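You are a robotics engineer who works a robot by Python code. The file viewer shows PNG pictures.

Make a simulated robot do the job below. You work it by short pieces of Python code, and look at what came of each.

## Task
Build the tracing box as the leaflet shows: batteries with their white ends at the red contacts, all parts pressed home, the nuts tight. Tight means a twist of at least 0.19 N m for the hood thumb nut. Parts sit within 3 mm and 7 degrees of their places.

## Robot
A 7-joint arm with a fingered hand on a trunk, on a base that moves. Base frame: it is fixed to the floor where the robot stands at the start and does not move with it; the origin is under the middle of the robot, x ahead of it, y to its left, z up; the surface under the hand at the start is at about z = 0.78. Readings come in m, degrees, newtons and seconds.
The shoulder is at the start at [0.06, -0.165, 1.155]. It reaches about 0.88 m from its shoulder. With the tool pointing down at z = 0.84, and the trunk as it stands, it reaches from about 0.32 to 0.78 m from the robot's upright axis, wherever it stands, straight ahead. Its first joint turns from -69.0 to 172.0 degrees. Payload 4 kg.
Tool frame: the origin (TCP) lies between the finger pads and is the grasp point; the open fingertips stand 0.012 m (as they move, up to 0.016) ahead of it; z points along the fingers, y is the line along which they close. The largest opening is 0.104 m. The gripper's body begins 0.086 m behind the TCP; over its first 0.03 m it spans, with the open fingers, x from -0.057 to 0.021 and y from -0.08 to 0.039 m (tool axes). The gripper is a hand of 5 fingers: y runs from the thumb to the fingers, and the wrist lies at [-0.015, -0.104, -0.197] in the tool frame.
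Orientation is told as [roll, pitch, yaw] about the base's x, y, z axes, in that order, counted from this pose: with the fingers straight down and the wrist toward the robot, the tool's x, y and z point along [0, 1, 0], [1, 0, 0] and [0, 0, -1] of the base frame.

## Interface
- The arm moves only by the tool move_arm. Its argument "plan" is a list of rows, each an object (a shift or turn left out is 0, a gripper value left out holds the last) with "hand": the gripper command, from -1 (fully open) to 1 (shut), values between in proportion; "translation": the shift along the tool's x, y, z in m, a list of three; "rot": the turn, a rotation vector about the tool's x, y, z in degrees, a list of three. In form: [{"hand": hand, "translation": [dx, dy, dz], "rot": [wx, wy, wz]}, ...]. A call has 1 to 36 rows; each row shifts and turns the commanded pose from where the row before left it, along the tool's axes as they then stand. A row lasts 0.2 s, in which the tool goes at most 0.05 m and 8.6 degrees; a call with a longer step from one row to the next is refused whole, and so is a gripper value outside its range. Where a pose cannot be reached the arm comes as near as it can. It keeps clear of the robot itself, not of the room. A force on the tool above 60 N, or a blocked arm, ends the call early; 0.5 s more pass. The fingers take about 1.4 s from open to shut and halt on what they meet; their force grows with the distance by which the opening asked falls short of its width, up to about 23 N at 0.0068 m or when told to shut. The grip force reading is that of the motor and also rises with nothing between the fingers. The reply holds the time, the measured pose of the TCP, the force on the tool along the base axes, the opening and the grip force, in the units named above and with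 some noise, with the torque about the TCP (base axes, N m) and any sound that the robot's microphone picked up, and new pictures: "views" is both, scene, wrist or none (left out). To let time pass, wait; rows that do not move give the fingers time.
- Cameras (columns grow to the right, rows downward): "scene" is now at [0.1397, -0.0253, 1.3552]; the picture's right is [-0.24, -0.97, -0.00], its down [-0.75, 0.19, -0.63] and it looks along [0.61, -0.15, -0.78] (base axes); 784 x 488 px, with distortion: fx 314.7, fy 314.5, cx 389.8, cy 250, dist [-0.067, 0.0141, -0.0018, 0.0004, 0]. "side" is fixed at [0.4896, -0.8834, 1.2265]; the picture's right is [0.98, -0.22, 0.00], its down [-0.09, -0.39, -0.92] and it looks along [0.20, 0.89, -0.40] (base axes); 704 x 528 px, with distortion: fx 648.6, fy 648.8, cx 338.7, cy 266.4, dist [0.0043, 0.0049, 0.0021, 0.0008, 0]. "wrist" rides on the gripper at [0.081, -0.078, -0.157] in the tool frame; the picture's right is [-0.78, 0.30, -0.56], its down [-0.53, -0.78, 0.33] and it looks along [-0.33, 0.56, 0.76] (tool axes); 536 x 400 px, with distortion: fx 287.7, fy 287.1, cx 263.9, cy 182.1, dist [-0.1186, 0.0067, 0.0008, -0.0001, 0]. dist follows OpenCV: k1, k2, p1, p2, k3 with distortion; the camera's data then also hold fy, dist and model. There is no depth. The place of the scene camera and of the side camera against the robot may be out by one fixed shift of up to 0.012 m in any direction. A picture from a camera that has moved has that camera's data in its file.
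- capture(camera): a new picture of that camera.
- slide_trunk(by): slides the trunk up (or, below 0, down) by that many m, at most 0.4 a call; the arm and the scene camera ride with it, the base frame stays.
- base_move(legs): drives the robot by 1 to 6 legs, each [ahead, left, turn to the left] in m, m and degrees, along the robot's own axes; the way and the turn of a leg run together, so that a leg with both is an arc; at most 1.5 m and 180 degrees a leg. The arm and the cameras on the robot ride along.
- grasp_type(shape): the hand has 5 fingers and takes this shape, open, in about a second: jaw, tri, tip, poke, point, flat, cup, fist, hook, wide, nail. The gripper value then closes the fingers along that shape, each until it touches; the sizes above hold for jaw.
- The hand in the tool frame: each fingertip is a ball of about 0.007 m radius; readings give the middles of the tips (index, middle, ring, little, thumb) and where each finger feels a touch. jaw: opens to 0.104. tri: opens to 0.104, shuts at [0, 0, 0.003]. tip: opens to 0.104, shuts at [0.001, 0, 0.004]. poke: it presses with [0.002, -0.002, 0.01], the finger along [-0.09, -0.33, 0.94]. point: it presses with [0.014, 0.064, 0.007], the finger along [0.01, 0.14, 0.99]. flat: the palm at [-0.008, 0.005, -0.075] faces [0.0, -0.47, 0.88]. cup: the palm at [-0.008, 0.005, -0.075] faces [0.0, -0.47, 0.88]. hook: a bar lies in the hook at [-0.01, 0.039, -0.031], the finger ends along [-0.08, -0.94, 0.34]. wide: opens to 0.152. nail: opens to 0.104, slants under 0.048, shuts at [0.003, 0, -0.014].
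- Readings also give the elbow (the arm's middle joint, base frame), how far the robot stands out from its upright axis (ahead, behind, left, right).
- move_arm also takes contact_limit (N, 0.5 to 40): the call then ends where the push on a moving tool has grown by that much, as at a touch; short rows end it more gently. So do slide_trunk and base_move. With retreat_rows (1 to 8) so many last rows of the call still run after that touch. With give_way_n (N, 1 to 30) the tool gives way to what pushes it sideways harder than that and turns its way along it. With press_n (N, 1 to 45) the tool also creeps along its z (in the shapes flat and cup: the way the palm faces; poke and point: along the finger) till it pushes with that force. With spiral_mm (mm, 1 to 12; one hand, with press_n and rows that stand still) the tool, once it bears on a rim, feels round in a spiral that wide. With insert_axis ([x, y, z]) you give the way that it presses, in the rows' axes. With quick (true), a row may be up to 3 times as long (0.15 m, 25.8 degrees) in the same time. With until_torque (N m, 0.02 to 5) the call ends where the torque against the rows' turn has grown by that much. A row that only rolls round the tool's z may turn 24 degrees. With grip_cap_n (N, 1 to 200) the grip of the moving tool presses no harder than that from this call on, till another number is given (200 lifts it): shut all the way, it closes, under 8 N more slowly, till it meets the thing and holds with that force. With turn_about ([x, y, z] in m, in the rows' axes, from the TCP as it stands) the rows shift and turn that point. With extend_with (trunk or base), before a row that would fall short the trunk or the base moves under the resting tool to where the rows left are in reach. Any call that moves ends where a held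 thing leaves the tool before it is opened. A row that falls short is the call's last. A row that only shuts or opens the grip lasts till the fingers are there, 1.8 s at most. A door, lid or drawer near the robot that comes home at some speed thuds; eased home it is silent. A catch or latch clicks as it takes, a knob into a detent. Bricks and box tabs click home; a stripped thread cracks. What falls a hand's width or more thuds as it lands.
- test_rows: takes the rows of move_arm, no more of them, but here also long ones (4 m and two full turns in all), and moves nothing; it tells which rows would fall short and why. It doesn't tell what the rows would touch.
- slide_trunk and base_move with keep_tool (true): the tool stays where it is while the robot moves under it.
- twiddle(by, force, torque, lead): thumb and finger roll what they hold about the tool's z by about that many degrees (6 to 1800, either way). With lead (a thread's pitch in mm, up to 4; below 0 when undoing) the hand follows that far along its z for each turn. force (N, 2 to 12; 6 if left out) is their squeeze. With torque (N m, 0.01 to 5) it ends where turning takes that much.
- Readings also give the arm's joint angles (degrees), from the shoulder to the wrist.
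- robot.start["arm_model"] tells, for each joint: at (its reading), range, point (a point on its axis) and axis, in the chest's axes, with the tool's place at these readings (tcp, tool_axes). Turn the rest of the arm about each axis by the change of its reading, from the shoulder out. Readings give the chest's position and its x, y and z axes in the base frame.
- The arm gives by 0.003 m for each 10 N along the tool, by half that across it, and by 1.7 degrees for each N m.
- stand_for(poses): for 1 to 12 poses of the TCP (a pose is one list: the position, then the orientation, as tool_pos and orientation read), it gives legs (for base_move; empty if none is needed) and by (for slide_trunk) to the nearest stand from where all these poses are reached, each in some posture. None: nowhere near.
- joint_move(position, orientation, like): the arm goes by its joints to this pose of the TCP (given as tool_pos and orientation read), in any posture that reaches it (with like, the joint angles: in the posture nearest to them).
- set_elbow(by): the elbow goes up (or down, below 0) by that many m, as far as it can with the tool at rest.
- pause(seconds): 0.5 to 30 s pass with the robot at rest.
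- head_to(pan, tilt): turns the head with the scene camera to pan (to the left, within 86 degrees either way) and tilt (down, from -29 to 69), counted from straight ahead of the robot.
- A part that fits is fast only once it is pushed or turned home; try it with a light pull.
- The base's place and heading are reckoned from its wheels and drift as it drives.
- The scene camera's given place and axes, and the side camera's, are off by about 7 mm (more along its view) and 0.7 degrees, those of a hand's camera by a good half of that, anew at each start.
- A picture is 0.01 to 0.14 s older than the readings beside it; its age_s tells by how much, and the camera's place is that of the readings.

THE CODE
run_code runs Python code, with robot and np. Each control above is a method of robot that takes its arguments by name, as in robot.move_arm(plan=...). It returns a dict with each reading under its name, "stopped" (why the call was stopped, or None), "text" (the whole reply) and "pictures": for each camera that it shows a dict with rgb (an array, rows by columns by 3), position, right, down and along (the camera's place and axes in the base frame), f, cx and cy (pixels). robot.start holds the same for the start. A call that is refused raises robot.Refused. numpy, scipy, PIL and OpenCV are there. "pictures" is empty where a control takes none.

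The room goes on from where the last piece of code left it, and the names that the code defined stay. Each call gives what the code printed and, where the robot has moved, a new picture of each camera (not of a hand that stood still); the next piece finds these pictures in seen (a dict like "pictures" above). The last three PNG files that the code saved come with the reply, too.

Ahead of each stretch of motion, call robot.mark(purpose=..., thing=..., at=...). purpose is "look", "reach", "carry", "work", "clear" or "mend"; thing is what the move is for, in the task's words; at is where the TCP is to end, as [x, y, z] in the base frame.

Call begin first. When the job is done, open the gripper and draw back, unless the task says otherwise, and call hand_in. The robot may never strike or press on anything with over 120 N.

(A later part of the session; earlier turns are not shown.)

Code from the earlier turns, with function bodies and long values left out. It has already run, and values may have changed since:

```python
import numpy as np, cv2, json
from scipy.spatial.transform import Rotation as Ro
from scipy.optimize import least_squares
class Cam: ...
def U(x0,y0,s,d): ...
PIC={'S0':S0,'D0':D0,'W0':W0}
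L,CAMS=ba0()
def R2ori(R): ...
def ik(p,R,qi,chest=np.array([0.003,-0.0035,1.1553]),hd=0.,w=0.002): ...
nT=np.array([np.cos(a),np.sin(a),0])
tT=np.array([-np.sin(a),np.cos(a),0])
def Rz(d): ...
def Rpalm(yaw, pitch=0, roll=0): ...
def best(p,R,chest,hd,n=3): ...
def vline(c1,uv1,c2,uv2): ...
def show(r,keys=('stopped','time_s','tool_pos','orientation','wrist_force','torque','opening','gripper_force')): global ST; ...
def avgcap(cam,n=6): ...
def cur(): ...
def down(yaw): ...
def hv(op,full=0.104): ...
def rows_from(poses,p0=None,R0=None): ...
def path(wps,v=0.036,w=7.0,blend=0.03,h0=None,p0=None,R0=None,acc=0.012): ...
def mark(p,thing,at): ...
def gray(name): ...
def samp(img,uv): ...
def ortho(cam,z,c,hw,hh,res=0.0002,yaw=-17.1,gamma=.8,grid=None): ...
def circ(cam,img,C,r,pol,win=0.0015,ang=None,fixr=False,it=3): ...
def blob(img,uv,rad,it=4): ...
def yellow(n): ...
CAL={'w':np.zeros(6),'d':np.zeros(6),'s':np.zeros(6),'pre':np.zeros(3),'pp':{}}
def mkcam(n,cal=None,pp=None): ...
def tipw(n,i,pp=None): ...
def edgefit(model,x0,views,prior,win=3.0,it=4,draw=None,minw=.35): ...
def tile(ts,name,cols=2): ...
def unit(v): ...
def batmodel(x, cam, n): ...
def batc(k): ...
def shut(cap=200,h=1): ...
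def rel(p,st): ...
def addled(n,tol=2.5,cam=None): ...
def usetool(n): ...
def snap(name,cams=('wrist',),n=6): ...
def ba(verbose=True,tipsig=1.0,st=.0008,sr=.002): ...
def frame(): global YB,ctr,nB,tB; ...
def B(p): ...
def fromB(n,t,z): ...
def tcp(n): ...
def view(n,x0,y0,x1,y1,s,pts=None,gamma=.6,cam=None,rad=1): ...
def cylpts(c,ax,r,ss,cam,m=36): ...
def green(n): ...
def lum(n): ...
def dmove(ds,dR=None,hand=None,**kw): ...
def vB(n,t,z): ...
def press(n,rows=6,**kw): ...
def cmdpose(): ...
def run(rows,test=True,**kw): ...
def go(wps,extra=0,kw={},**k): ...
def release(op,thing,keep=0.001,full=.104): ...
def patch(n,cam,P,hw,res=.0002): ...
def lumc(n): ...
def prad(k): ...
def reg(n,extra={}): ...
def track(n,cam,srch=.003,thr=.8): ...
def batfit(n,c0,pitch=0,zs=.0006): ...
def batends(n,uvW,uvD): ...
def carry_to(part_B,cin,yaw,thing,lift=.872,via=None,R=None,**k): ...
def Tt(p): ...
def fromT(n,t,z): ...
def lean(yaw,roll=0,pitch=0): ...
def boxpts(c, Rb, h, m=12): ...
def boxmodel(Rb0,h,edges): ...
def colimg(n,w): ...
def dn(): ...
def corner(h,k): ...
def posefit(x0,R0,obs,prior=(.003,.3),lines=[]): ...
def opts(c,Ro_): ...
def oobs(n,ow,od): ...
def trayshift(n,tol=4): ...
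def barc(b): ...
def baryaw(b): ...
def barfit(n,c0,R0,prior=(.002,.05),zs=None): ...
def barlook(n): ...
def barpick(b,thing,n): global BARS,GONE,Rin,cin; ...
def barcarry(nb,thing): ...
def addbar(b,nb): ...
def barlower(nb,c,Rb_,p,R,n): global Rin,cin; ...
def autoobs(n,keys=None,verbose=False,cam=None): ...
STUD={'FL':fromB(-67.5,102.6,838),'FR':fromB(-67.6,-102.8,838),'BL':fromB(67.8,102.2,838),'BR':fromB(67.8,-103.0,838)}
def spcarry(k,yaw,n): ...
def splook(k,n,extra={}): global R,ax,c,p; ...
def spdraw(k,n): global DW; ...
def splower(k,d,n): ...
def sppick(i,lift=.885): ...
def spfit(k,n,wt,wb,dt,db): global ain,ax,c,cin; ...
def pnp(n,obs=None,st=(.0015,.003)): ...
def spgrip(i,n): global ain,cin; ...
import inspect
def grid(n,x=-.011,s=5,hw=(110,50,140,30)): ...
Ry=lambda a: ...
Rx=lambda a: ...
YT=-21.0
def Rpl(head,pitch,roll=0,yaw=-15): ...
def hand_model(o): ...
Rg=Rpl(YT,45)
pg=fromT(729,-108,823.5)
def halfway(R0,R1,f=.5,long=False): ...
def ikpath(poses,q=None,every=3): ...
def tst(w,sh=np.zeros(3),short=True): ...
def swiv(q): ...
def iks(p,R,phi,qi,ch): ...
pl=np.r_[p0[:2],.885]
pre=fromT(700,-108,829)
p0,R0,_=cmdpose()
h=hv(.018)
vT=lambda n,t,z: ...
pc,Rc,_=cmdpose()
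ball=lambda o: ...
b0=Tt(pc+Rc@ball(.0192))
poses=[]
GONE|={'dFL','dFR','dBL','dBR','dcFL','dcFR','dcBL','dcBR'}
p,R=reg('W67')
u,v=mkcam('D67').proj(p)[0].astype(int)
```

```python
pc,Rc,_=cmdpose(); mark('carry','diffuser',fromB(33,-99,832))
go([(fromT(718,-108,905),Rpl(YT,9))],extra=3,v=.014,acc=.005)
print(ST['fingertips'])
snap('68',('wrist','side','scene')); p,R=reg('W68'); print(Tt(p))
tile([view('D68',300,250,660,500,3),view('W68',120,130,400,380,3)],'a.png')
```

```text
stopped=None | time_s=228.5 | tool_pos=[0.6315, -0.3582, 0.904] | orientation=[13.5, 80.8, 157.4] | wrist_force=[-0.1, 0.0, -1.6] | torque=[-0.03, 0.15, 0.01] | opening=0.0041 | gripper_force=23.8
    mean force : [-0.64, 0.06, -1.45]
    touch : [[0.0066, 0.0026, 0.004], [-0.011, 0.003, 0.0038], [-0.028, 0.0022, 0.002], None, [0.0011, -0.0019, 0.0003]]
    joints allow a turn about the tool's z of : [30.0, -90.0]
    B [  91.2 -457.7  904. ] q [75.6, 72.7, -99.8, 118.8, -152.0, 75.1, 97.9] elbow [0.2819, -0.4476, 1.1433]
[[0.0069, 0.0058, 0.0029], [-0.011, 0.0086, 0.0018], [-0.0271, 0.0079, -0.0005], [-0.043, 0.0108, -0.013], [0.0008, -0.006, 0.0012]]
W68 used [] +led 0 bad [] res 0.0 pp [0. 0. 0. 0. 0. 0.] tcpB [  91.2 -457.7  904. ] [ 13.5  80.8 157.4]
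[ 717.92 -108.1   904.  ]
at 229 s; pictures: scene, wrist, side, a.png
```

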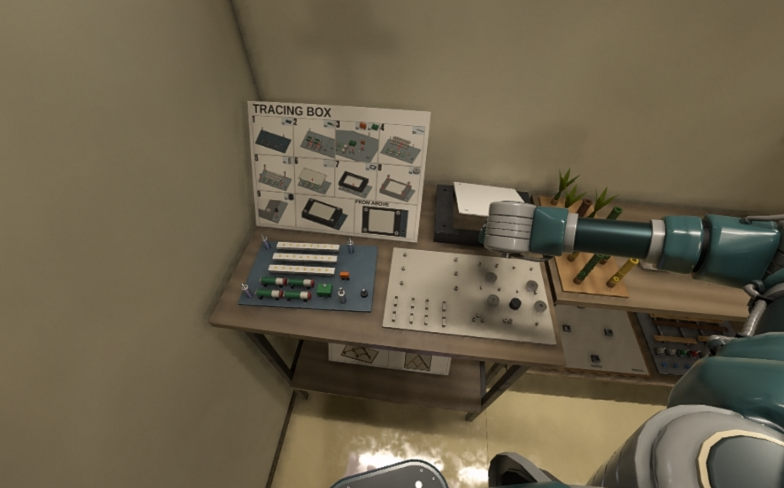

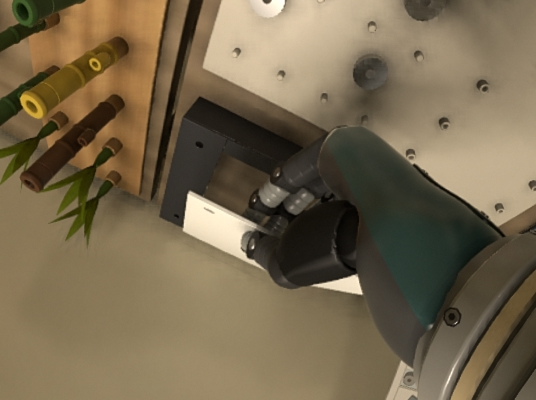

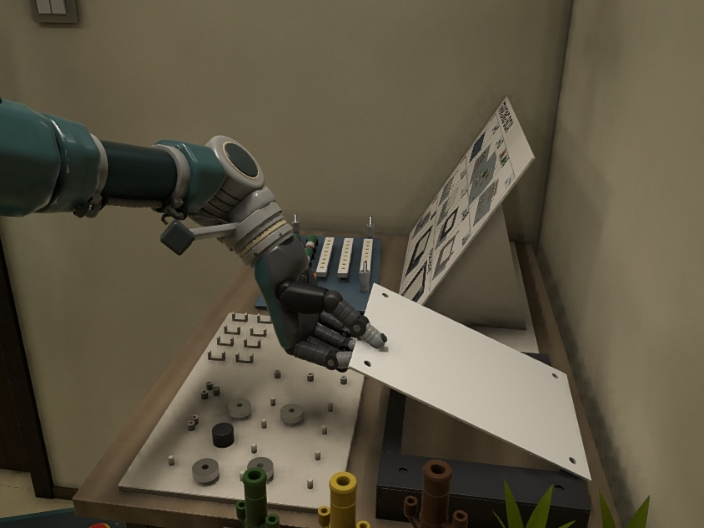

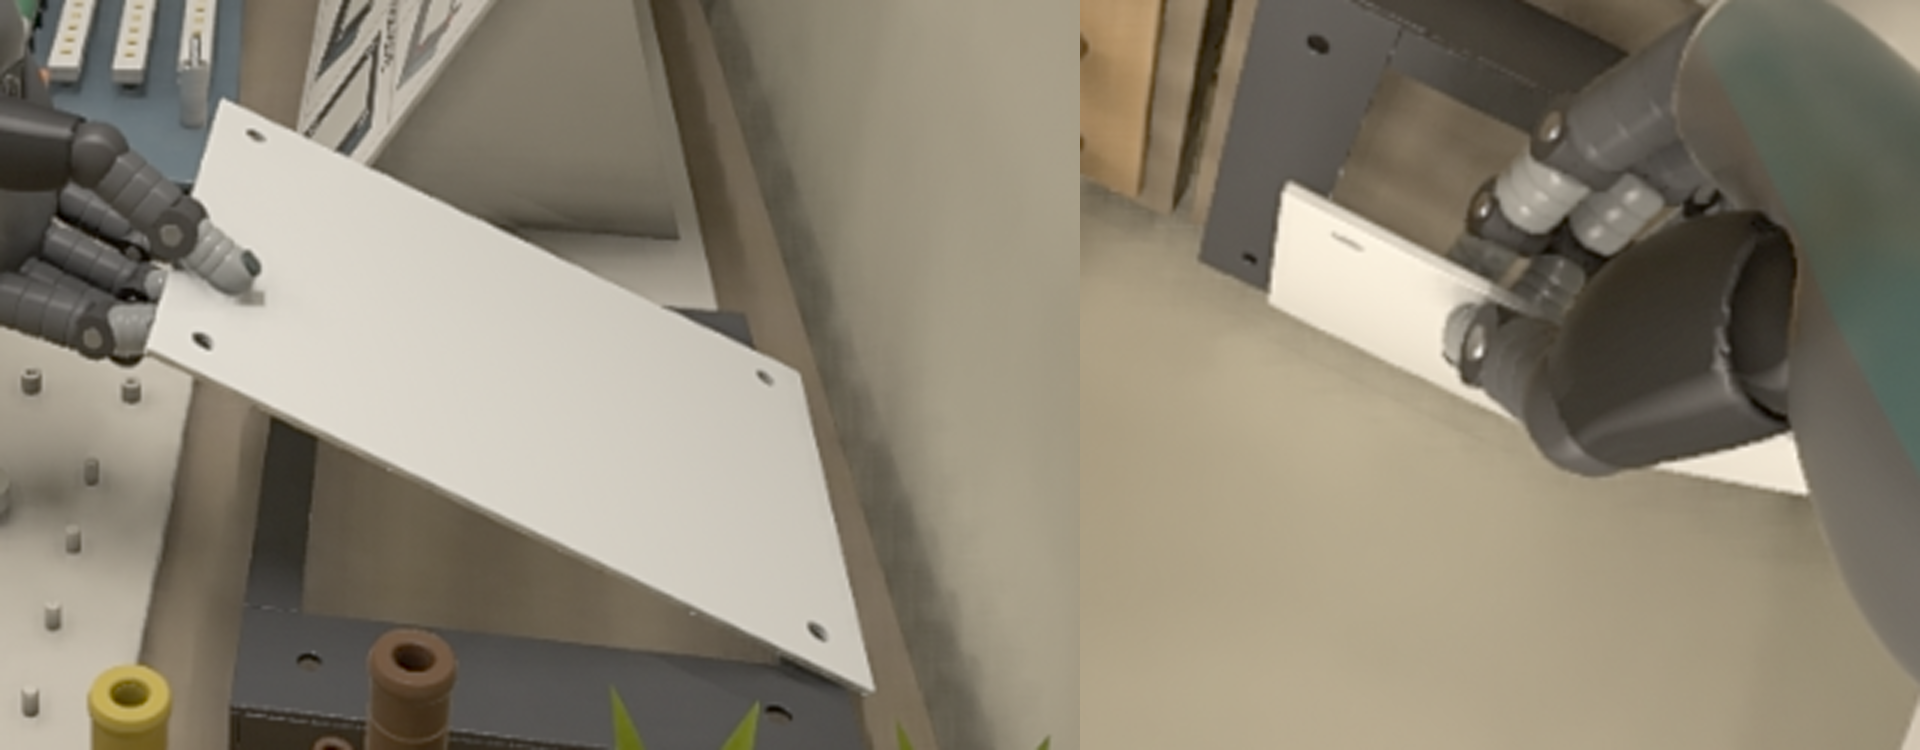

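```python
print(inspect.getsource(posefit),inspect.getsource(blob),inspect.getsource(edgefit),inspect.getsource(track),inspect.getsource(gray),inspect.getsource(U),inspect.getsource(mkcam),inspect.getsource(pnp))
# plate frame: x along long side (away from the hand), y left, origin centre of the top face
PH={'dFL':[-.1028,.0679,0],'dFR':[-.1028,-.0679,0],'dBL':[.1028,.0679,0],'dBR':[.1028,-.0679,0]}
PC={'cFL':[-.1184,.0845,0],'cFR':[-.1184,-.0845,0],'cBL':[.1184,.0845,0],'cBR':[.1184,-.0845,0]}
PH={k:np.array(v) for k,v in PH.items()}; PC={k:np.array(v) for k,v in PC.items()}
o=U(300,250,3,dict(dFL=(255,134),dFR=(202,341),dBL=(765,377),dBR=(818,631)))
cam=mkcam('D68')
def f(x):
    Rr=Rz(YT)@Ro.from_rotvec(x[3:]).as_matrix()
    return np.concatenate([cam.proj(x[:3]+Rr@PH[k])[0]-o[k] for k in o])
s=least_squares(f,np.r_[fromT(810,-75,870),0,.35,0]); print(Tt(s.x[:3]),np.degrees(s.x[3:]),s.fun.round(2))
Rr=Rz(YT)@Ro.from_rotvec(s.x[3:]).as_matrix()
for k,v in PC.items(): print(k,Tt(s.x[:3]+Rr@v))
print('pinch in plate',Rr.T@(p-s.x[:3])*1e3)
```

```text
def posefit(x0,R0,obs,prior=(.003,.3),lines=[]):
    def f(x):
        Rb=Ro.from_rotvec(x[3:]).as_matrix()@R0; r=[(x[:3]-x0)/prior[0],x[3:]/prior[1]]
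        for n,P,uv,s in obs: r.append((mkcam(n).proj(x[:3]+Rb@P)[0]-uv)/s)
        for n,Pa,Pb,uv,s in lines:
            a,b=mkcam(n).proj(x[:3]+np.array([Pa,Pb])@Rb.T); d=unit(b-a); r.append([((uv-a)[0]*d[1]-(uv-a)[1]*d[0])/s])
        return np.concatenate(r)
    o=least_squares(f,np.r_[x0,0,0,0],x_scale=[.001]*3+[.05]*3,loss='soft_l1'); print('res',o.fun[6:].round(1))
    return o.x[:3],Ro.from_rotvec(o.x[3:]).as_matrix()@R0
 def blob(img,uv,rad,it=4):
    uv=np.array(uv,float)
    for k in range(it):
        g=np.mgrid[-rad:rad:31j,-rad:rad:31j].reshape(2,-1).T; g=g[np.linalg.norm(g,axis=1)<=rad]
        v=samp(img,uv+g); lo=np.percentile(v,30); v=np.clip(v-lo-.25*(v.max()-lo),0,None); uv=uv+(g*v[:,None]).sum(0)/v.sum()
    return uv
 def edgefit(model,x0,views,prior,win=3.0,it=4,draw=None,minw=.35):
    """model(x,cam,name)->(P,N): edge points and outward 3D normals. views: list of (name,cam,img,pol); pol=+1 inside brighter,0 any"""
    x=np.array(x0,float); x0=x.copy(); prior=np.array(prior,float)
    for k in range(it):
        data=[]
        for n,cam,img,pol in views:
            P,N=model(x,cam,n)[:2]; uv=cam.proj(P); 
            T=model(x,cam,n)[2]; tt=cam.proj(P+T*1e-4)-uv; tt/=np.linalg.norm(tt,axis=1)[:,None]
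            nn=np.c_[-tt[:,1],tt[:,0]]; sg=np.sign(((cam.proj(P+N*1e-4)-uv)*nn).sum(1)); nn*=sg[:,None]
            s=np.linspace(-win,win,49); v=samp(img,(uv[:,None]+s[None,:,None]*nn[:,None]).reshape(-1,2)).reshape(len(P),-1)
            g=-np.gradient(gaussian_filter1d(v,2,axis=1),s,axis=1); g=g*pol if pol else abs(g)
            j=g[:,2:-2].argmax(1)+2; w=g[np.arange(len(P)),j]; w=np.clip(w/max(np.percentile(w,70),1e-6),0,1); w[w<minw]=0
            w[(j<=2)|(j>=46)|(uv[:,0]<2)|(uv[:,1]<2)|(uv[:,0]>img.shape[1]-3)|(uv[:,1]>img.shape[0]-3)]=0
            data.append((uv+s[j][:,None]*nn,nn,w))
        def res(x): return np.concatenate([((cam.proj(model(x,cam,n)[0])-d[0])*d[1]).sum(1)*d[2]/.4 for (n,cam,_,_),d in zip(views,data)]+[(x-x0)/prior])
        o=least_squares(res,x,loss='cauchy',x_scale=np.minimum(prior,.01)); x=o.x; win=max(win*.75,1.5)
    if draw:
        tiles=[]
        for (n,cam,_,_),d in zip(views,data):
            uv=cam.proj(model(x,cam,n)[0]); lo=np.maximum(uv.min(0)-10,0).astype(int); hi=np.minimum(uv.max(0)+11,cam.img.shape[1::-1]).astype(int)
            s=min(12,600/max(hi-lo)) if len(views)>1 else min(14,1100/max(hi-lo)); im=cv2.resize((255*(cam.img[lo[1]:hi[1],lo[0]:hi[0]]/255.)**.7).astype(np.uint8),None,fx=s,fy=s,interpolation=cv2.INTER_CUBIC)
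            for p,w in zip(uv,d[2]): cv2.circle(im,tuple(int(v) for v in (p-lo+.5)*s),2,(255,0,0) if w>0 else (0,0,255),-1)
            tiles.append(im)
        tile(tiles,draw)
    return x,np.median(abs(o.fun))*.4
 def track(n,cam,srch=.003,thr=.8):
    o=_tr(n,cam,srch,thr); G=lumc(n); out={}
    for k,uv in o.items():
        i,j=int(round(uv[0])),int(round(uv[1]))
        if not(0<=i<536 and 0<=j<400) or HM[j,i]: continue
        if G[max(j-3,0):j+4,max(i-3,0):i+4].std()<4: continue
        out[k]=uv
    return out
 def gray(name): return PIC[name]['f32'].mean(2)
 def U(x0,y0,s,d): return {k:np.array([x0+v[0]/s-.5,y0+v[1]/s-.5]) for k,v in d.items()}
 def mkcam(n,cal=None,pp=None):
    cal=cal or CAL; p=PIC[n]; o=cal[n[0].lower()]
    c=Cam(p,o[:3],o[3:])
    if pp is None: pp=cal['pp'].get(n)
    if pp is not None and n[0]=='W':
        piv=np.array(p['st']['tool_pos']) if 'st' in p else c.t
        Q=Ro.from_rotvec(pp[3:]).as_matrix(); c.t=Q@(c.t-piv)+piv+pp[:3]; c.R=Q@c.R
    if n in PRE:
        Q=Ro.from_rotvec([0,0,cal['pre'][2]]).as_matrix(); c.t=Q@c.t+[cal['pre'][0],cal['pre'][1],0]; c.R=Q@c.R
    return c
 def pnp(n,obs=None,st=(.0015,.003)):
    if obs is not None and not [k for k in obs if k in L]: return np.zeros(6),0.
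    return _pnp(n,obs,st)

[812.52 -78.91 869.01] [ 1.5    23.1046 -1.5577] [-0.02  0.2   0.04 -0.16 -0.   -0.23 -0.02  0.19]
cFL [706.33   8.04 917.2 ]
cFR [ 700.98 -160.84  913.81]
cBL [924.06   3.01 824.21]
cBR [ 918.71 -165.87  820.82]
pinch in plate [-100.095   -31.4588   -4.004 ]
at 229 s; pictures: none, as the robot has not moved
```

```python
PLp=R.T@(s.x[:3]-p); PLR=R.T@Rr   # plate in tool
cam=mkcam('D68')
def ont(cam,uv,t):
    a=cam.onz(np.array(uv,float),0.); a=np.ravel(a); o=cam.t; lam=(t*1e-3-o@tT)/((a-o)@tT); return o+lam*(a-o)
cam=mkcam('D64'); lb=ont(cam,(392,345),93); lt=ont(cam,(535,160),93); print(Tt(lb),Tt(lt))
def leafdist(P):
    d=unit(lt-lb); out=[]
    for q in P:
        a=np.clip((q-lb)@d,0,np.linalg.norm(lt-lb)); b=np.clip((q-lb)@tT,0,.425); out.append(np.linalg.norm(q-(lb+a*d+b*tT)))
    return min(out)
bd=np.array([[x,y,0] for x in np.linspace(-.1184,.1184,13) for y in np.linspace(-.0845,.0845,9)])
def chk(P,PLp,PLR,bd=bd,every=2):
    for i,(p,R,*_) in enumerate(P):
        W=p+(PLp+bd@PLR.T)@R.T
        if i%every==0 or i==len(P)-1: print(i,Tt(p).round(0),'leaf',round(leafdist(W)*1e3),'zmin',round(W[:,2].min()*1e3),'tmax',round((W@tT).max()*1e3),'nmax',round((W@nT).max()*1e3))
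pc,Rc,_=cmdpose()
# final pose: plate tilted 8 deg, far holes 14 mm over the left studs
def plpose(tilt,zfar,dn=0,dt=0,roll=0,yaw=0):
    Rw=Rz(YB+90+yaw)@Ry(tilt)@Rx(roll); far=(STUD['FL']+STUD['BL'])/2+vB(dn,dt,0); far[2]=zfar
    c=far-Rw@np.array([.1028,0,0]); Rt=Rw@PLR.T; return c-Rt@PLp,Rt
pf,Rf=plpose(8,.862); print(B(pf),np.degrees(np.arcsin(-Rf[2,2])))
w=[(fromT(700,-108,955),Rpl(YT+8,8)),(fromT(635,-50,965),Rpl(YT+50,6)),(fromT(620,100,955),Rpl(YT+85,0)),(pf+[0,0,.03],Rf),(pf,Rf)]
P=path(w,p0=pc,R0=Rc,v=.028,w=5,blend=.05,acc=.007); print(len(P)); chk(P,PLp,PLR)
print(robot.test_rows(plan=rows_from(P,pc,Rc)[:36])['text']); ikpath(P)
```

```text
[725.54  93.   787.44] [ 875.39   93.   1040.69]
[ 31.61 -99.08 886.27] -6.0323777298842165
29
0 [ 716. -108.  909.] leaf 86 zmin 827 tmax 8 nmax 921
2 [ 706. -108.  937.] leaf 79 zmin 857 tmax 22 nmax 913
4 [ 691. -100.  956.] leaf 49 zmin 879 tmax 59 nmax 902
6 [676. -86. 959.] leaf 8 zmin 882 tmax 99 nmax 885
8 [661. -73. 961.] leaf 1 zmin 886 tmax 135 nmax 863
10 [646. -59. 963.] leaf 7 zmin 890 tmax 165 nmax 835
12 [635. -35. 964.] leaf 0 zmin 894 tmax 200 nmax 805
14 [630.   3. 961.] leaf 12 zmin 897 tmax 243 nmax 777
16 [626.  44. 959.] leaf 40 zmin 900 tmax 282 nmax 745
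18 [622.  86. 955.] leaf 72 zmin 903 tmax 315 nmax 711
20 [624. 133. 946.] leaf 87 zmin 901 tmax 355 nmax 691
22 [629. 185. 932.] leaf 92 zmin 896 tmax 402 nmax 683
24 [634. 233. 919.] leaf 96 zmin 891 tmax 453 nmax 687
26 [635. 246. 897.] leaf 87 zmin 871 tmax 466 nmax 689
28 [635. 246. 886.] leaf 82 zmin 860 tmax 466 nmax 689
every row is in reach
fingertips at the last pose, as now bent (base frame): [[0.689, 0.001, 0.881], [0.673, 0.01, 0.879], [0.658, 0.016, 0.879], [0.638, 0.014, 0.875], [0.682, 0.003, 0.893]]
0 [ 716.42 -107.92  909.41] [  62.   73.  -84.  119. -153.   76.   93.] 0.0 0.0
3 [ 698.44 -105.45  951.87] [  51.   81.  -69.  127. -151.   73.   84.] 0.0 0.0
6 [675.71 -86.32 958.74] [  10.   88.  -29.  132. -150.   59.   74.] 0.0 0.0
9 [653.22 -66.26 962.2 ] [  52.   95.  -75.  135. -148.   43.   65.] 0.0 0.0
12 [635.03 -35.3  963.67] [  58.   97.  -82.  134. -139.   31.   46.] 0.0 0.0
15 [627.69  23.15 960.12] [  34.   92.  -57.  130. -124.   23.   25.] 0.0 0.0
18 [622.3   85.53 955.12] [  27.   80.  -46.  124. -100.   28.   -9.] 0.0 0.0
21 [625.97 158.76 939.39] [ 39.  67. -57. 117. -98.  30. -17.] 0.0 0.0
24 [633.55 233.45 919.47] [ 46.  55. -64. 107. -97.  29. -23.] 0.0 0.0
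27 [634.8  245.81 889.33] [ 44.  51. -66. 102. -94.  26. -29.] 0.0 0.0
28 [634.8  245.81 886.27] [ 44.  51. -66. 102. -94.  26. -30.] 0.0 0.0
at 229 s; pictures: scene, wrist, side
```

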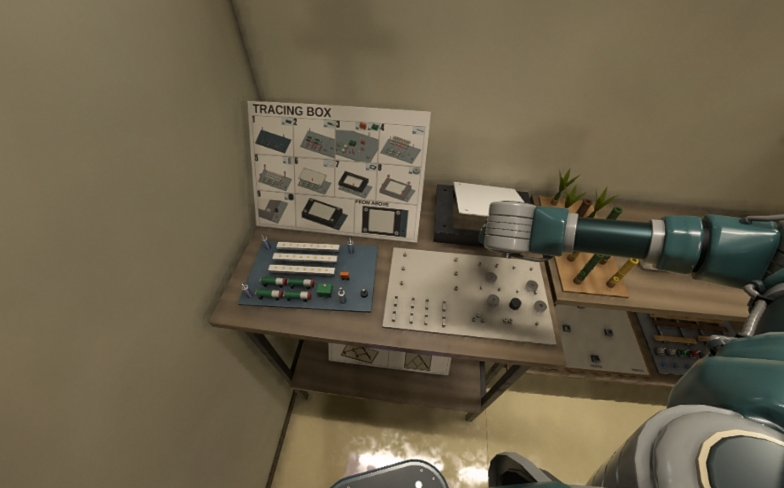

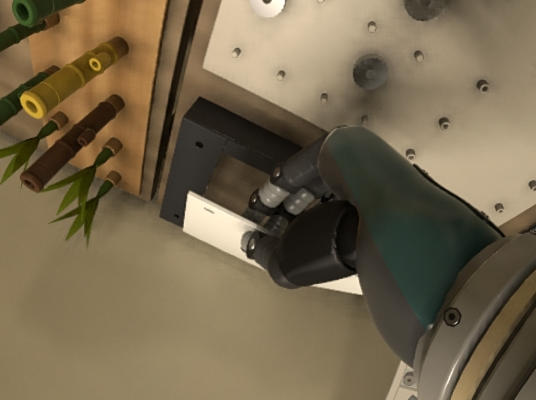

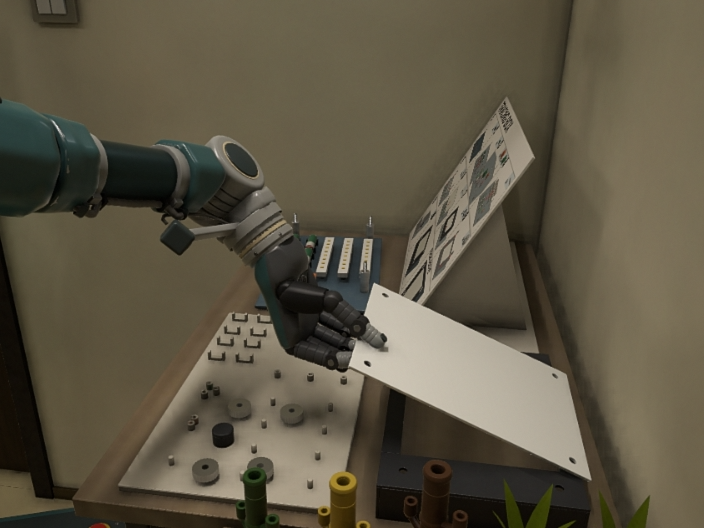

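```python
for w0 in ([(fromT(700,-118,950),Rpl(YT+4,8)),(fromT(625,-135,960),Rpl(YT+42,8)),(fromT(600,-70,960),Rpl(YT+75,4))],
           [(fromT(700,-118,950),Rpl(YT+2,8)),(fromT(610,-115,960),Rpl(YT+35,8)),(fromT(595,-30,960),Rpl(YT+72,4))]):
    w=w0+[(fromT(620,150,940),Rpl(YT+90,-2)),(pf+[0,0,.025],Rf),(pf,Rf)]
    P=path(w,p0=pc,R0=Rc,v=.030,w=5.5,blend=.05,acc=.008); print(len(P)); chk(P,PLp,PLR)
    print(robot.test_rows(plan=rows_from(P,pc,Rc)[:36])['text']); ikpath(P)
```

```text
31
0 [ 716. -109.  910.] leaf 88 zmin 828 tmax 7 nmax 921
2 [ 704. -116.  939.] leaf 90 zmin 860 tmax 7 nmax 909
4 [ 683. -122.  952.] leaf 73 zmin 874 tmax 33 nmax 893
6 [ 662. -127.  955.] leaf 42 zmin 876 tmax 58 nmax 870
8 [ 640. -131.  958.] leaf 32 zmin 879 tmax 77 nmax 840
10 [ 624. -127.  960.] leaf 57 zmin 882 tmax 99 nmax 809
12 [ 615. -108.  960.] leaf 54 zmin 887 tmax 128 nmax 778
14 [607. -87. 960.] leaf 41 zmin 892 tmax 151 nmax 743
16 [603. -55. 958.] leaf 68 zmin 895 tmax 178 nmax 710
18 [606.  -3. 954.] leaf 77 zmin 896 tmax 228 nmax 701
20 [611.  55. 949.] leaf 84 zmin 897 tmax 282 nmax 692
22 [617. 113. 943.] leaf 92 zmin 897 tmax 335 nmax 684
24 [623. 170. 933.] leaf 96 zmin 894 tmax 386 nmax 677
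26 [631. 223. 918.] leaf 95 zmin 888 tmax 442 nmax 685
28 [635. 246. 899.] leaf 88 zmin 873 tmax 466 nmax 689
30 [635. 246. 886.] leaf 82 zmin 860 tmax 466 nmax 689
every row is in reach
fingertips at the last pose, as now bent (base frame): [[0.689, 0.002, 0.881], [0.673, 0.01, 0.879], [0.658, 0.017, 0.879], [0.638, 0.014, 0.875], [0.682, 0.003, 0.893]]
0 [ 716.05 -109.02  909.88] [  62.   74.  -84.  119. -153.   76.   93.] 0.0 0.0
3 [ 693.17 -119.51  950.61] [  48.   83.  -66.  128. -151.   73.   85.] 0.0 0.0
6 [ 661.5  -126.73  955.13] [  51.   97.  -74.  133. -151.   50.   76.] 0.0 0.0
9 [ 631.34 -130.95  959.03] [  72.  108.  -96.  134. -138.   32.   47.] 0.0 0.0
12 [ 614.78 -108.42  960.  ] [  55.  110.  -84.  130. -111.   16.   13.] 0.0 0.0
15 [603.76 -74.12 959.58] [ 35. 109. -69. 126. -43.  12. -61.] 0.0 0.0
18 [606.12  -2.67 953.88] [ 20. 100. -50. 125. -58.  14. -49.] 0.0 0.0
21 [614.01  84.13 945.99] [ 29.  81. -50. 122. -89.  25. -23.] 0.0 0.0
24 [623.32 169.81 933.2 ] [ 41.  66. -59. 115. -96.  30. -20.] 0.0 0.0
27 [634.1  241.25 910.83] [ 46.  53. -65. 105. -95.  28. -26.] 0.0 0.0
30 [634.8  245.81 886.27] [ 44.  51. -66. 102. -94.  26. -30.] 0.0 0.0
29
0 [ 716. -109.  910.] leaf 88 zmin 828 tmax 7 nmax 922
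2 [ 703. -116.  940.] leaf 92 zmin 860 tmax 2 nmax 907
4 [ 675. -117.  953.] leaf 71 zmin 874 tmax 32 nmax 885
6 [ 645. -116.  956.] leaf 31 zmin 877 tmax 65 nmax 855
8 [ 619. -112.  959.] leaf 37 zmin 880 tmax 94 nmax 820
10 [606. -95. 960.] leaf 48 zmin 884 tmax 130 nmax 793
12 [602. -70. 960.] leaf 32 zmin 889 tmax 166 nmax 768
14 [598. -44. 960.] leaf 45 zmin 893 tmax 194 nmax 736
16 [599.  -5. 957.] leaf 68 zmin 895 tmax 230 nmax 711
18 [606.  52. 951.] leaf 78 zmin 896 tmax 283 nmax 699
20 [614. 110. 944.] leaf 89 zmin 897 tmax 334 nmax 687
22 [623. 168. 934.] leaf 96 zmin 894 tmax 384 nmax 677
24 [631. 222. 918.] leaf 95 zmin 888 tmax 441 nmax 685
26 [635. 246. 899.] leaf 88 zmin 873 tmax 466 nmax 689
28 [635. 246. 886.] leaf 82 zmin 860 tmax 466 nmax 689
every row is in reach
fingertips at the last pose, as now bent (base frame): [[0.689, 0.001, 0.881], [0.673, 0.01, 0.879], [0.658, 0.016, 0.879], [0.638, 0.014, 0.874], [0.682, 0.003, 0.893]]
0 [ 716.01 -109.04  909.98] [  62.   73.  -84.  119. -153.   77.   94.] 0.0 0.0
3 [ 689.88 -117.62  950.94] [  52.   82.  -70.  128. -151.   75.   87.] 0.0 0.0
6 [ 645.33 -116.18  956.07] [  47.   96.  -71.  137. -154.   55.   80.] 0.0 0.0
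9 [ 610.75 -105.26  959.72] [  74.  107. -100.  139. -147.   38.   57.] 0.0 0.0
12 [602.04 -69.91 960.  ] [  70.  107.  -96.  136. -130.   24.   32.] 0.0 0.0
15 [597.48 -27.11 958.95] [ 30. 105. -61. 131. -95.  10.  -7.] 0.0 0.0
18 [606.36  51.77 950.91] [ 19.  89. -43. 127. -95.  20. -12.] 0.0 0.0
21 [618.62 139.27 939.81] [ 37.  71. -56. 119. -95.  29. -19.] 0.0 0.0
24 [631.15 222.18 918.36] [ 44.  57. -64. 108. -96.  29. -23.] 0.0 0.0
27 [634.8  245.81 889.84] [ 44.  51. -66. 102. -94.  26. -29.] 0.0 0.0
28 [634.8  245.81 886.27] [ 44.  51. -66. 102. -94.  26. -30.] 0.0 0.0
at 229 s; pictures: scene, wrist, side
```

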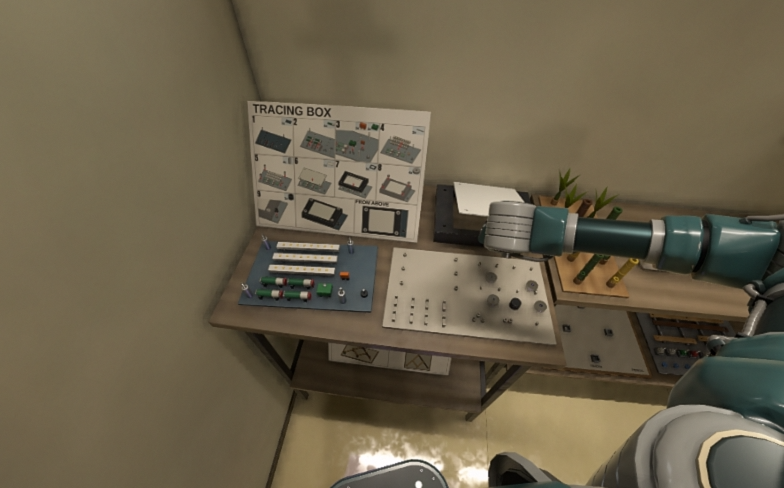

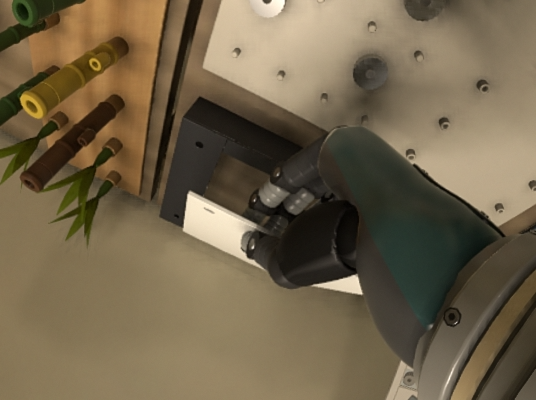

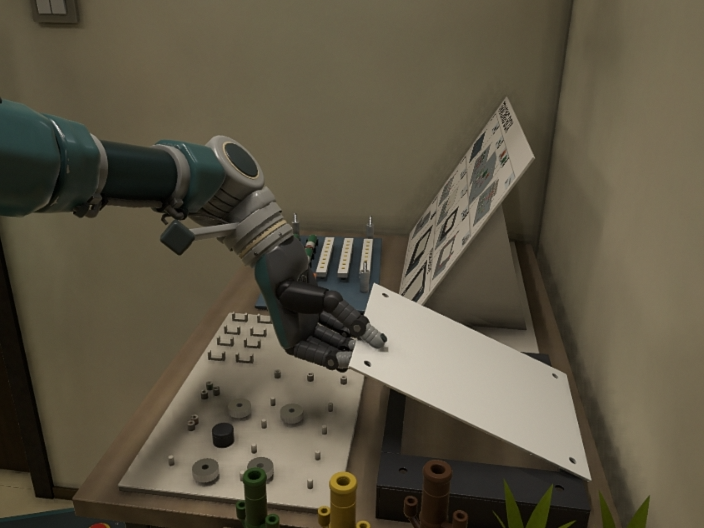

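```python
w=[(fromT(700,-120,952),Rpl(YT+2,8)),(fromT(608,-122,965),Rpl(YT+35,8)),(fromT(594,-35,965),Rpl(YT+72,4)),(fromT(620,150,950),Rpl(YT+90,-2)),(pf+[0,0,.04],Rf)]
go(w,v=.028,w=5,blend=.05,acc=.007,extra=3)
print(ST['fingertips'])
snap('69',('wrist','side','scene')); p,R=reg('W69'); print(B(p))
PW=np.array([p+R@(PLp+PLR@v) for v in list(PH.values())+list(PC.values())])
tile([view('D69',220,150,420,320,5,pts=PW),view('S69',200,190,420,340,4,pts=PW)],'a.png')
```

```text
stopped=None | time_s=236.2 | tool_pos=[0.6814, 0.0019, 0.9269] | orientation=[-176.3, 83.9, 62.5] | wrist_force=[0.1, -0.3, -1.8] | torque=[-0.15, -0.02, 0.02] | opening=0.0043 | gripper_force=22.3
    mean force : [0.16, 0.18, -1.1]
    touch : [[0.0072, 0.0027, 0.0046], [-0.0084, 0.0026, 0.0063], [-0.0268, 0.0015, 0.0032], None, [0.0018, -0.0013, 0.0001]]
    joints allow a turn about the tool's z of : [300.0, 0.0]
    B [ 32.27 -98.96 926.9 ] q [58.7, 55.6, -79.2, 107.0, -94.1, 22.6, -19.6] elbow [0.349, -0.4016, 1.0702]
[[0.0071, 0.0065, 0.0028], [-0.0101, 0.0076, 0.0014], [-0.0269, 0.0069, 0.0013], [-0.043, 0.0108, -0.013], [0.0016, -0.006, 0.0023]]
W69 used [] +led 10 bad [] res 0.13 pp [ 0.5  1.  -1.2  2.5 -0.7  0.4] tcpB [ 32.46 -97.88 925.69] [-176.04   83.76   62.78]
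[ 32.46 -97.88 925.69]
at 236 s; pictures: scene, wrist, side, a.png
```

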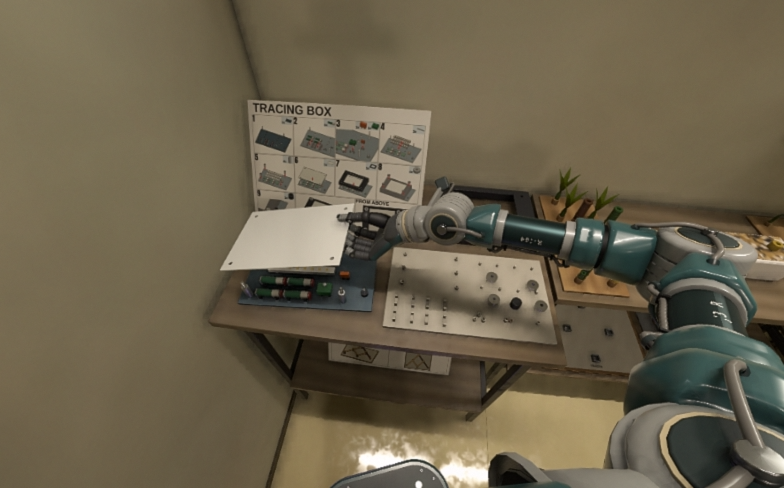

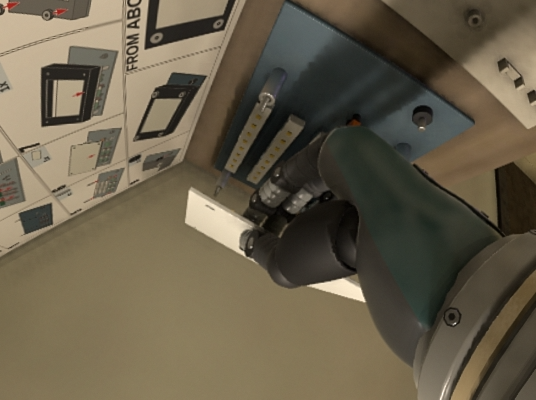

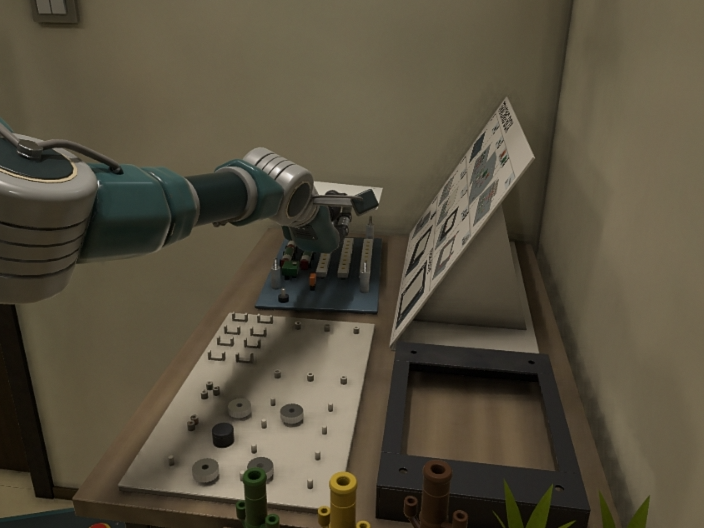

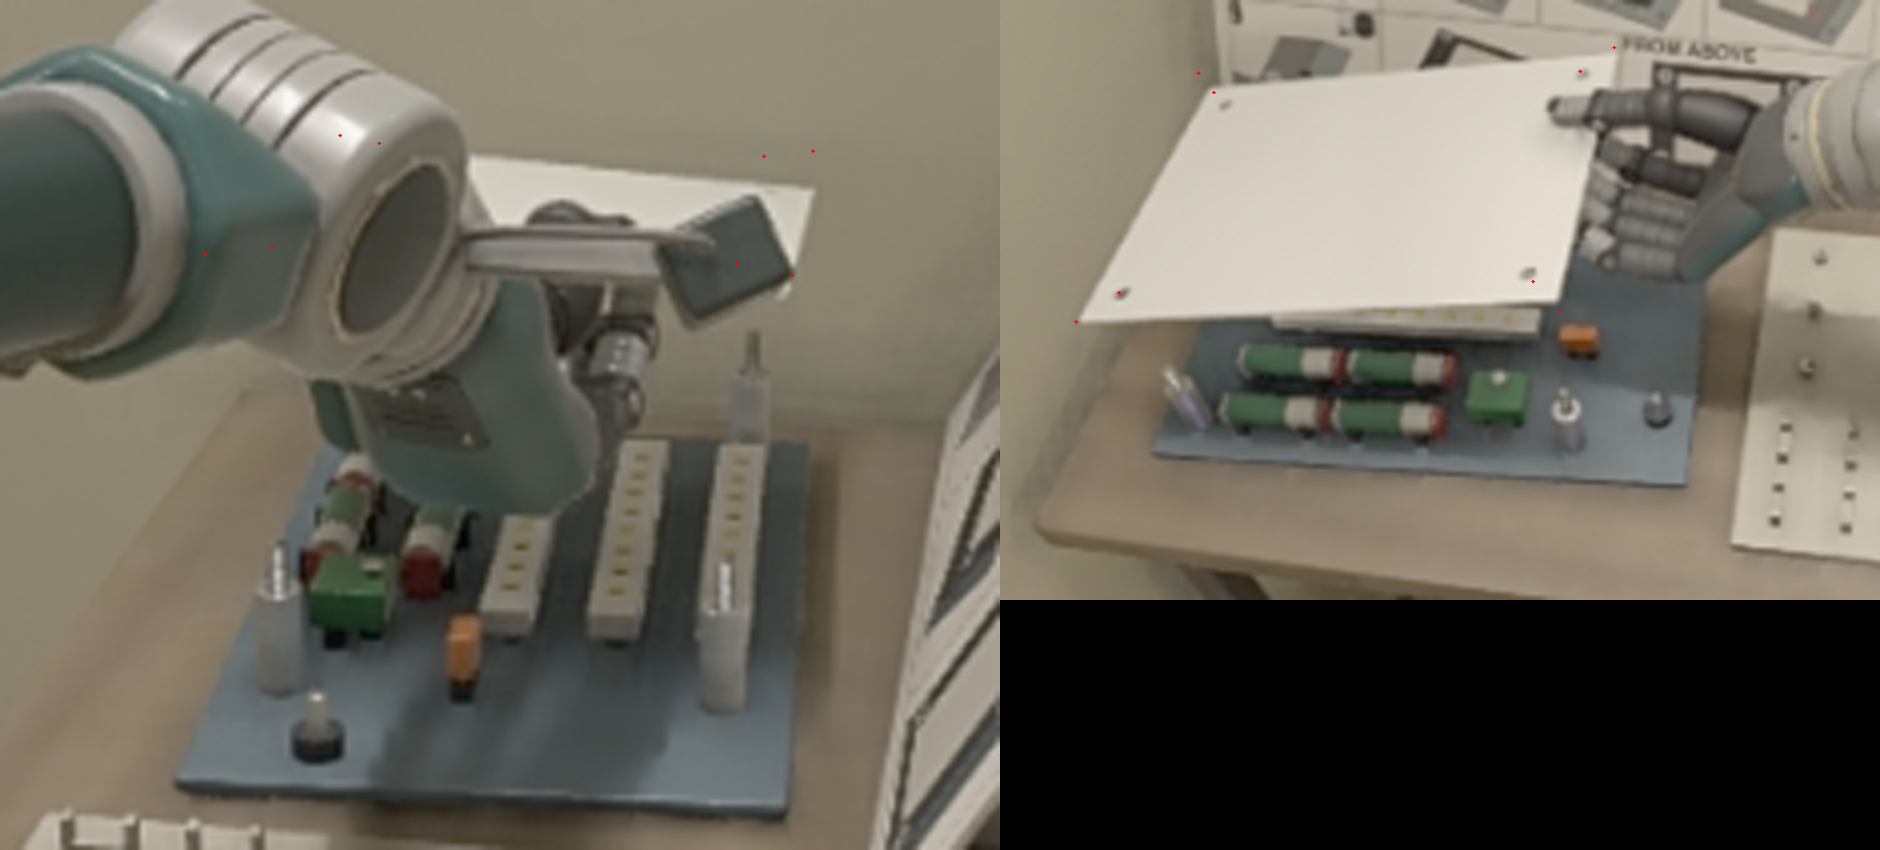

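```python
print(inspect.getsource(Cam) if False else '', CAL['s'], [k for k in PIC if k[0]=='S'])
LED=[k for k in L if k[0]=='l' and k[1] in '456']
SC={}
def scam(n,x=None):
    c=mkcam(n); x=SC.get(n,np.zeros(6)) if x is None else x
    piv=fromB(0,0,810); Q=Ro.from_rotvec(x[3:]).as_matrix(); c.t=Q@(c.t-piv)+piv+x[:3]; c.R=Q@c.R; return c
def yellow(n): f=PIC[n]['f32']; return (f[...,0]+f[...,1])/2-f[...,2]
for n in ('S67','S68'):
    cam=mkcam(n); Y=yellow(n); uv0=cam.proj(np.array([L[k] for k in LED]))
    best=max(((samp(Y,uv0+[a,b]).sum(),a,b) for a in np.arange(-4,4.1,.25) for b in np.arange(-4,4.1,.25))); print(n,best)
    uv=np.array([blob(Y,u+best[1:],2.5) for u in uv0]); print((uv-uv0).mean(0),(uv-uv0).std(0))
pts=np.array([L[k] for k in LED+['cFL','cFR','cBL','cBR','shaft','trFL','trBL','trFR','hFL','hBL','n1','n2','n3','n4','knob']]+list(STUD.values()))
tile([view('S68',225,215,405,335,9,pts=pts)],'a.png')
```

```text
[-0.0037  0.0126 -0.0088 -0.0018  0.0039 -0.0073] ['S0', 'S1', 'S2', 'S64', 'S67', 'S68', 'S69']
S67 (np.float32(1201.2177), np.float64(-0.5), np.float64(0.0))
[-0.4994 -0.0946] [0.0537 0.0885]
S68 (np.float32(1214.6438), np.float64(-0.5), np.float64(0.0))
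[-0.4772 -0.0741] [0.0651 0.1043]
at 236 s; pictures: a.png
```

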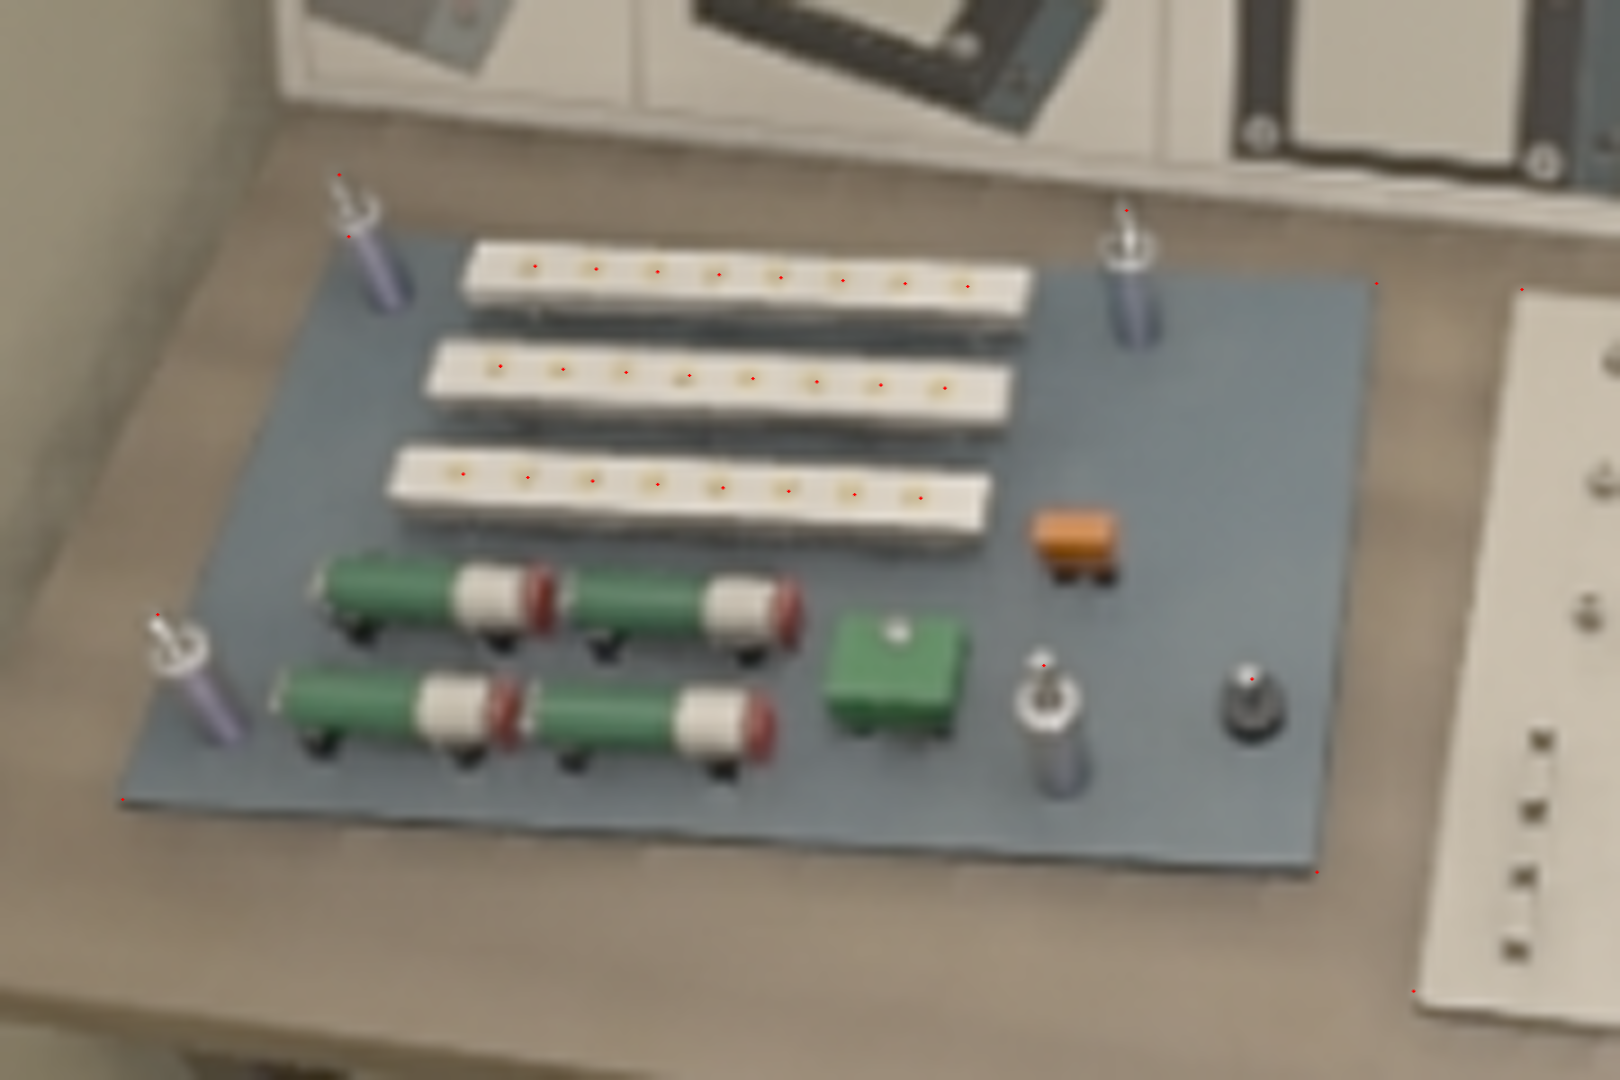

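```python
Y=yellow('S68'); c0=mkcam('S68'); PL3=np.array([L[k] for k in LED]); uvL=np.array([blob(Y,u+[-.5,0],2.5) for u in c0.proj(PL3)])
ring=U(225,215,9,dict(FL=(178,647),FR=(1048,701),BL=(352,211),BR=(1128,249))); RP={k:np.r_[STUD[k][:2],.8218] for k in STUD}
def f(x):
    c=scam('S68',x); return np.r_[((c.proj(PL3)-uvL)/.15).ravel(),np.concatenate([(c.proj(RP[k])[0]-ring[k])/.2 for k in ring]),x/([.003]*3+[.005]*3)]
o=least_squares(f,np.zeros(6),x_scale=.001); SC['S68']=o.x; print((o.x*1e3).round(2),(o.fun[48:56]*.2).round(2),(o.fun[:48]*.15).std())
# static patches of the board's front part, to carry the registration into later pictures
SP=[RP['FL'],RP['FR'],L['shaft'],L['cFR'],L['cFL'],L['trFL'],fromB(-51,-62,808),fromB(-67,20,803),fromB(-67,70,803),fromB(-67,-25,803),fromB(-36,20,803),fromT(515,112,795),fromT(552,45,795)]
def sreg(n,ref='S68',P=None):
    P=P or SP; a=gray(ref); b=gray(n); ca=scam(ref); cb=scam(n,SC[ref]); g=np.mgrid[-.008:.008:13j,-.008:.008:13j].reshape(2,-1).T; ds=[]
    for q in P:
        W=q+np.c_[g,np.zeros(len(g))]; va=samp(a,ca.proj(W)); va=(va-va.mean())/va.std(); ub=cb.proj(W)
        def e(d): v=samp(b,ub+d); return (v-v.mean())/v.std()-va
        o=least_squares(e,np.zeros(2),diff_step=None,x_scale=.3,jac=lambda d:np.c_[(e(d+[.1,0])-e(d-[.1,0]))/.2,(e(d+[0,.1])-e(d-[0,.1]))/.2]); ds.append(np.r_[o.x,o.fun.std()])
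    ds=np.array(ds); ok=ds[:,2]<.3; Pk=np.array(P)[ok]; uv=cb.proj(Pk)+ds[ok,:2]
    o=least_squares(lambda x:np.r_[((scam(n,x).proj(Pk)-uv)/.1).ravel(),(x-SC[ref])/([.0005]*3+[.001]*3)],SC[ref],x_scale=.001,loss='soft_l1'); SC[n]=o.x
    print(n,'patches',ok.sum(),'shift',np.median(ds[ok,:2],0).round(2),'sd',ds[ok,:2].std(0).round(2))
sreg('S69')
tile([view('S69',210,195,380,285,10),view('W69',175,175,375,315,5),view('D69',300,170,400,230,7)],'a.png',cols=1)
```

```text
[-0.74 -1.04  0.16 -2.3  -1.39 -1.22] [-0.    0.4  -0.05  0.02  0.19  0.43 -0.04  0.2 ] 0.08808889675676745
S69 patches 5 shift [ 0.   -0.04] sd [0.08 0.22]
at 236 s; pictures: none, as the robot has not moved
```

```python
tile([view('S69',210,195,380,285,8)],'b1.png'); tile([view('W69',175,175,375,315,7)],'b2.png'); tile([view('D69',300,170,400,230,10)],'b3.png')
```

```text
at 236 s; pictures: b1.png, b2.png, b3.png
```

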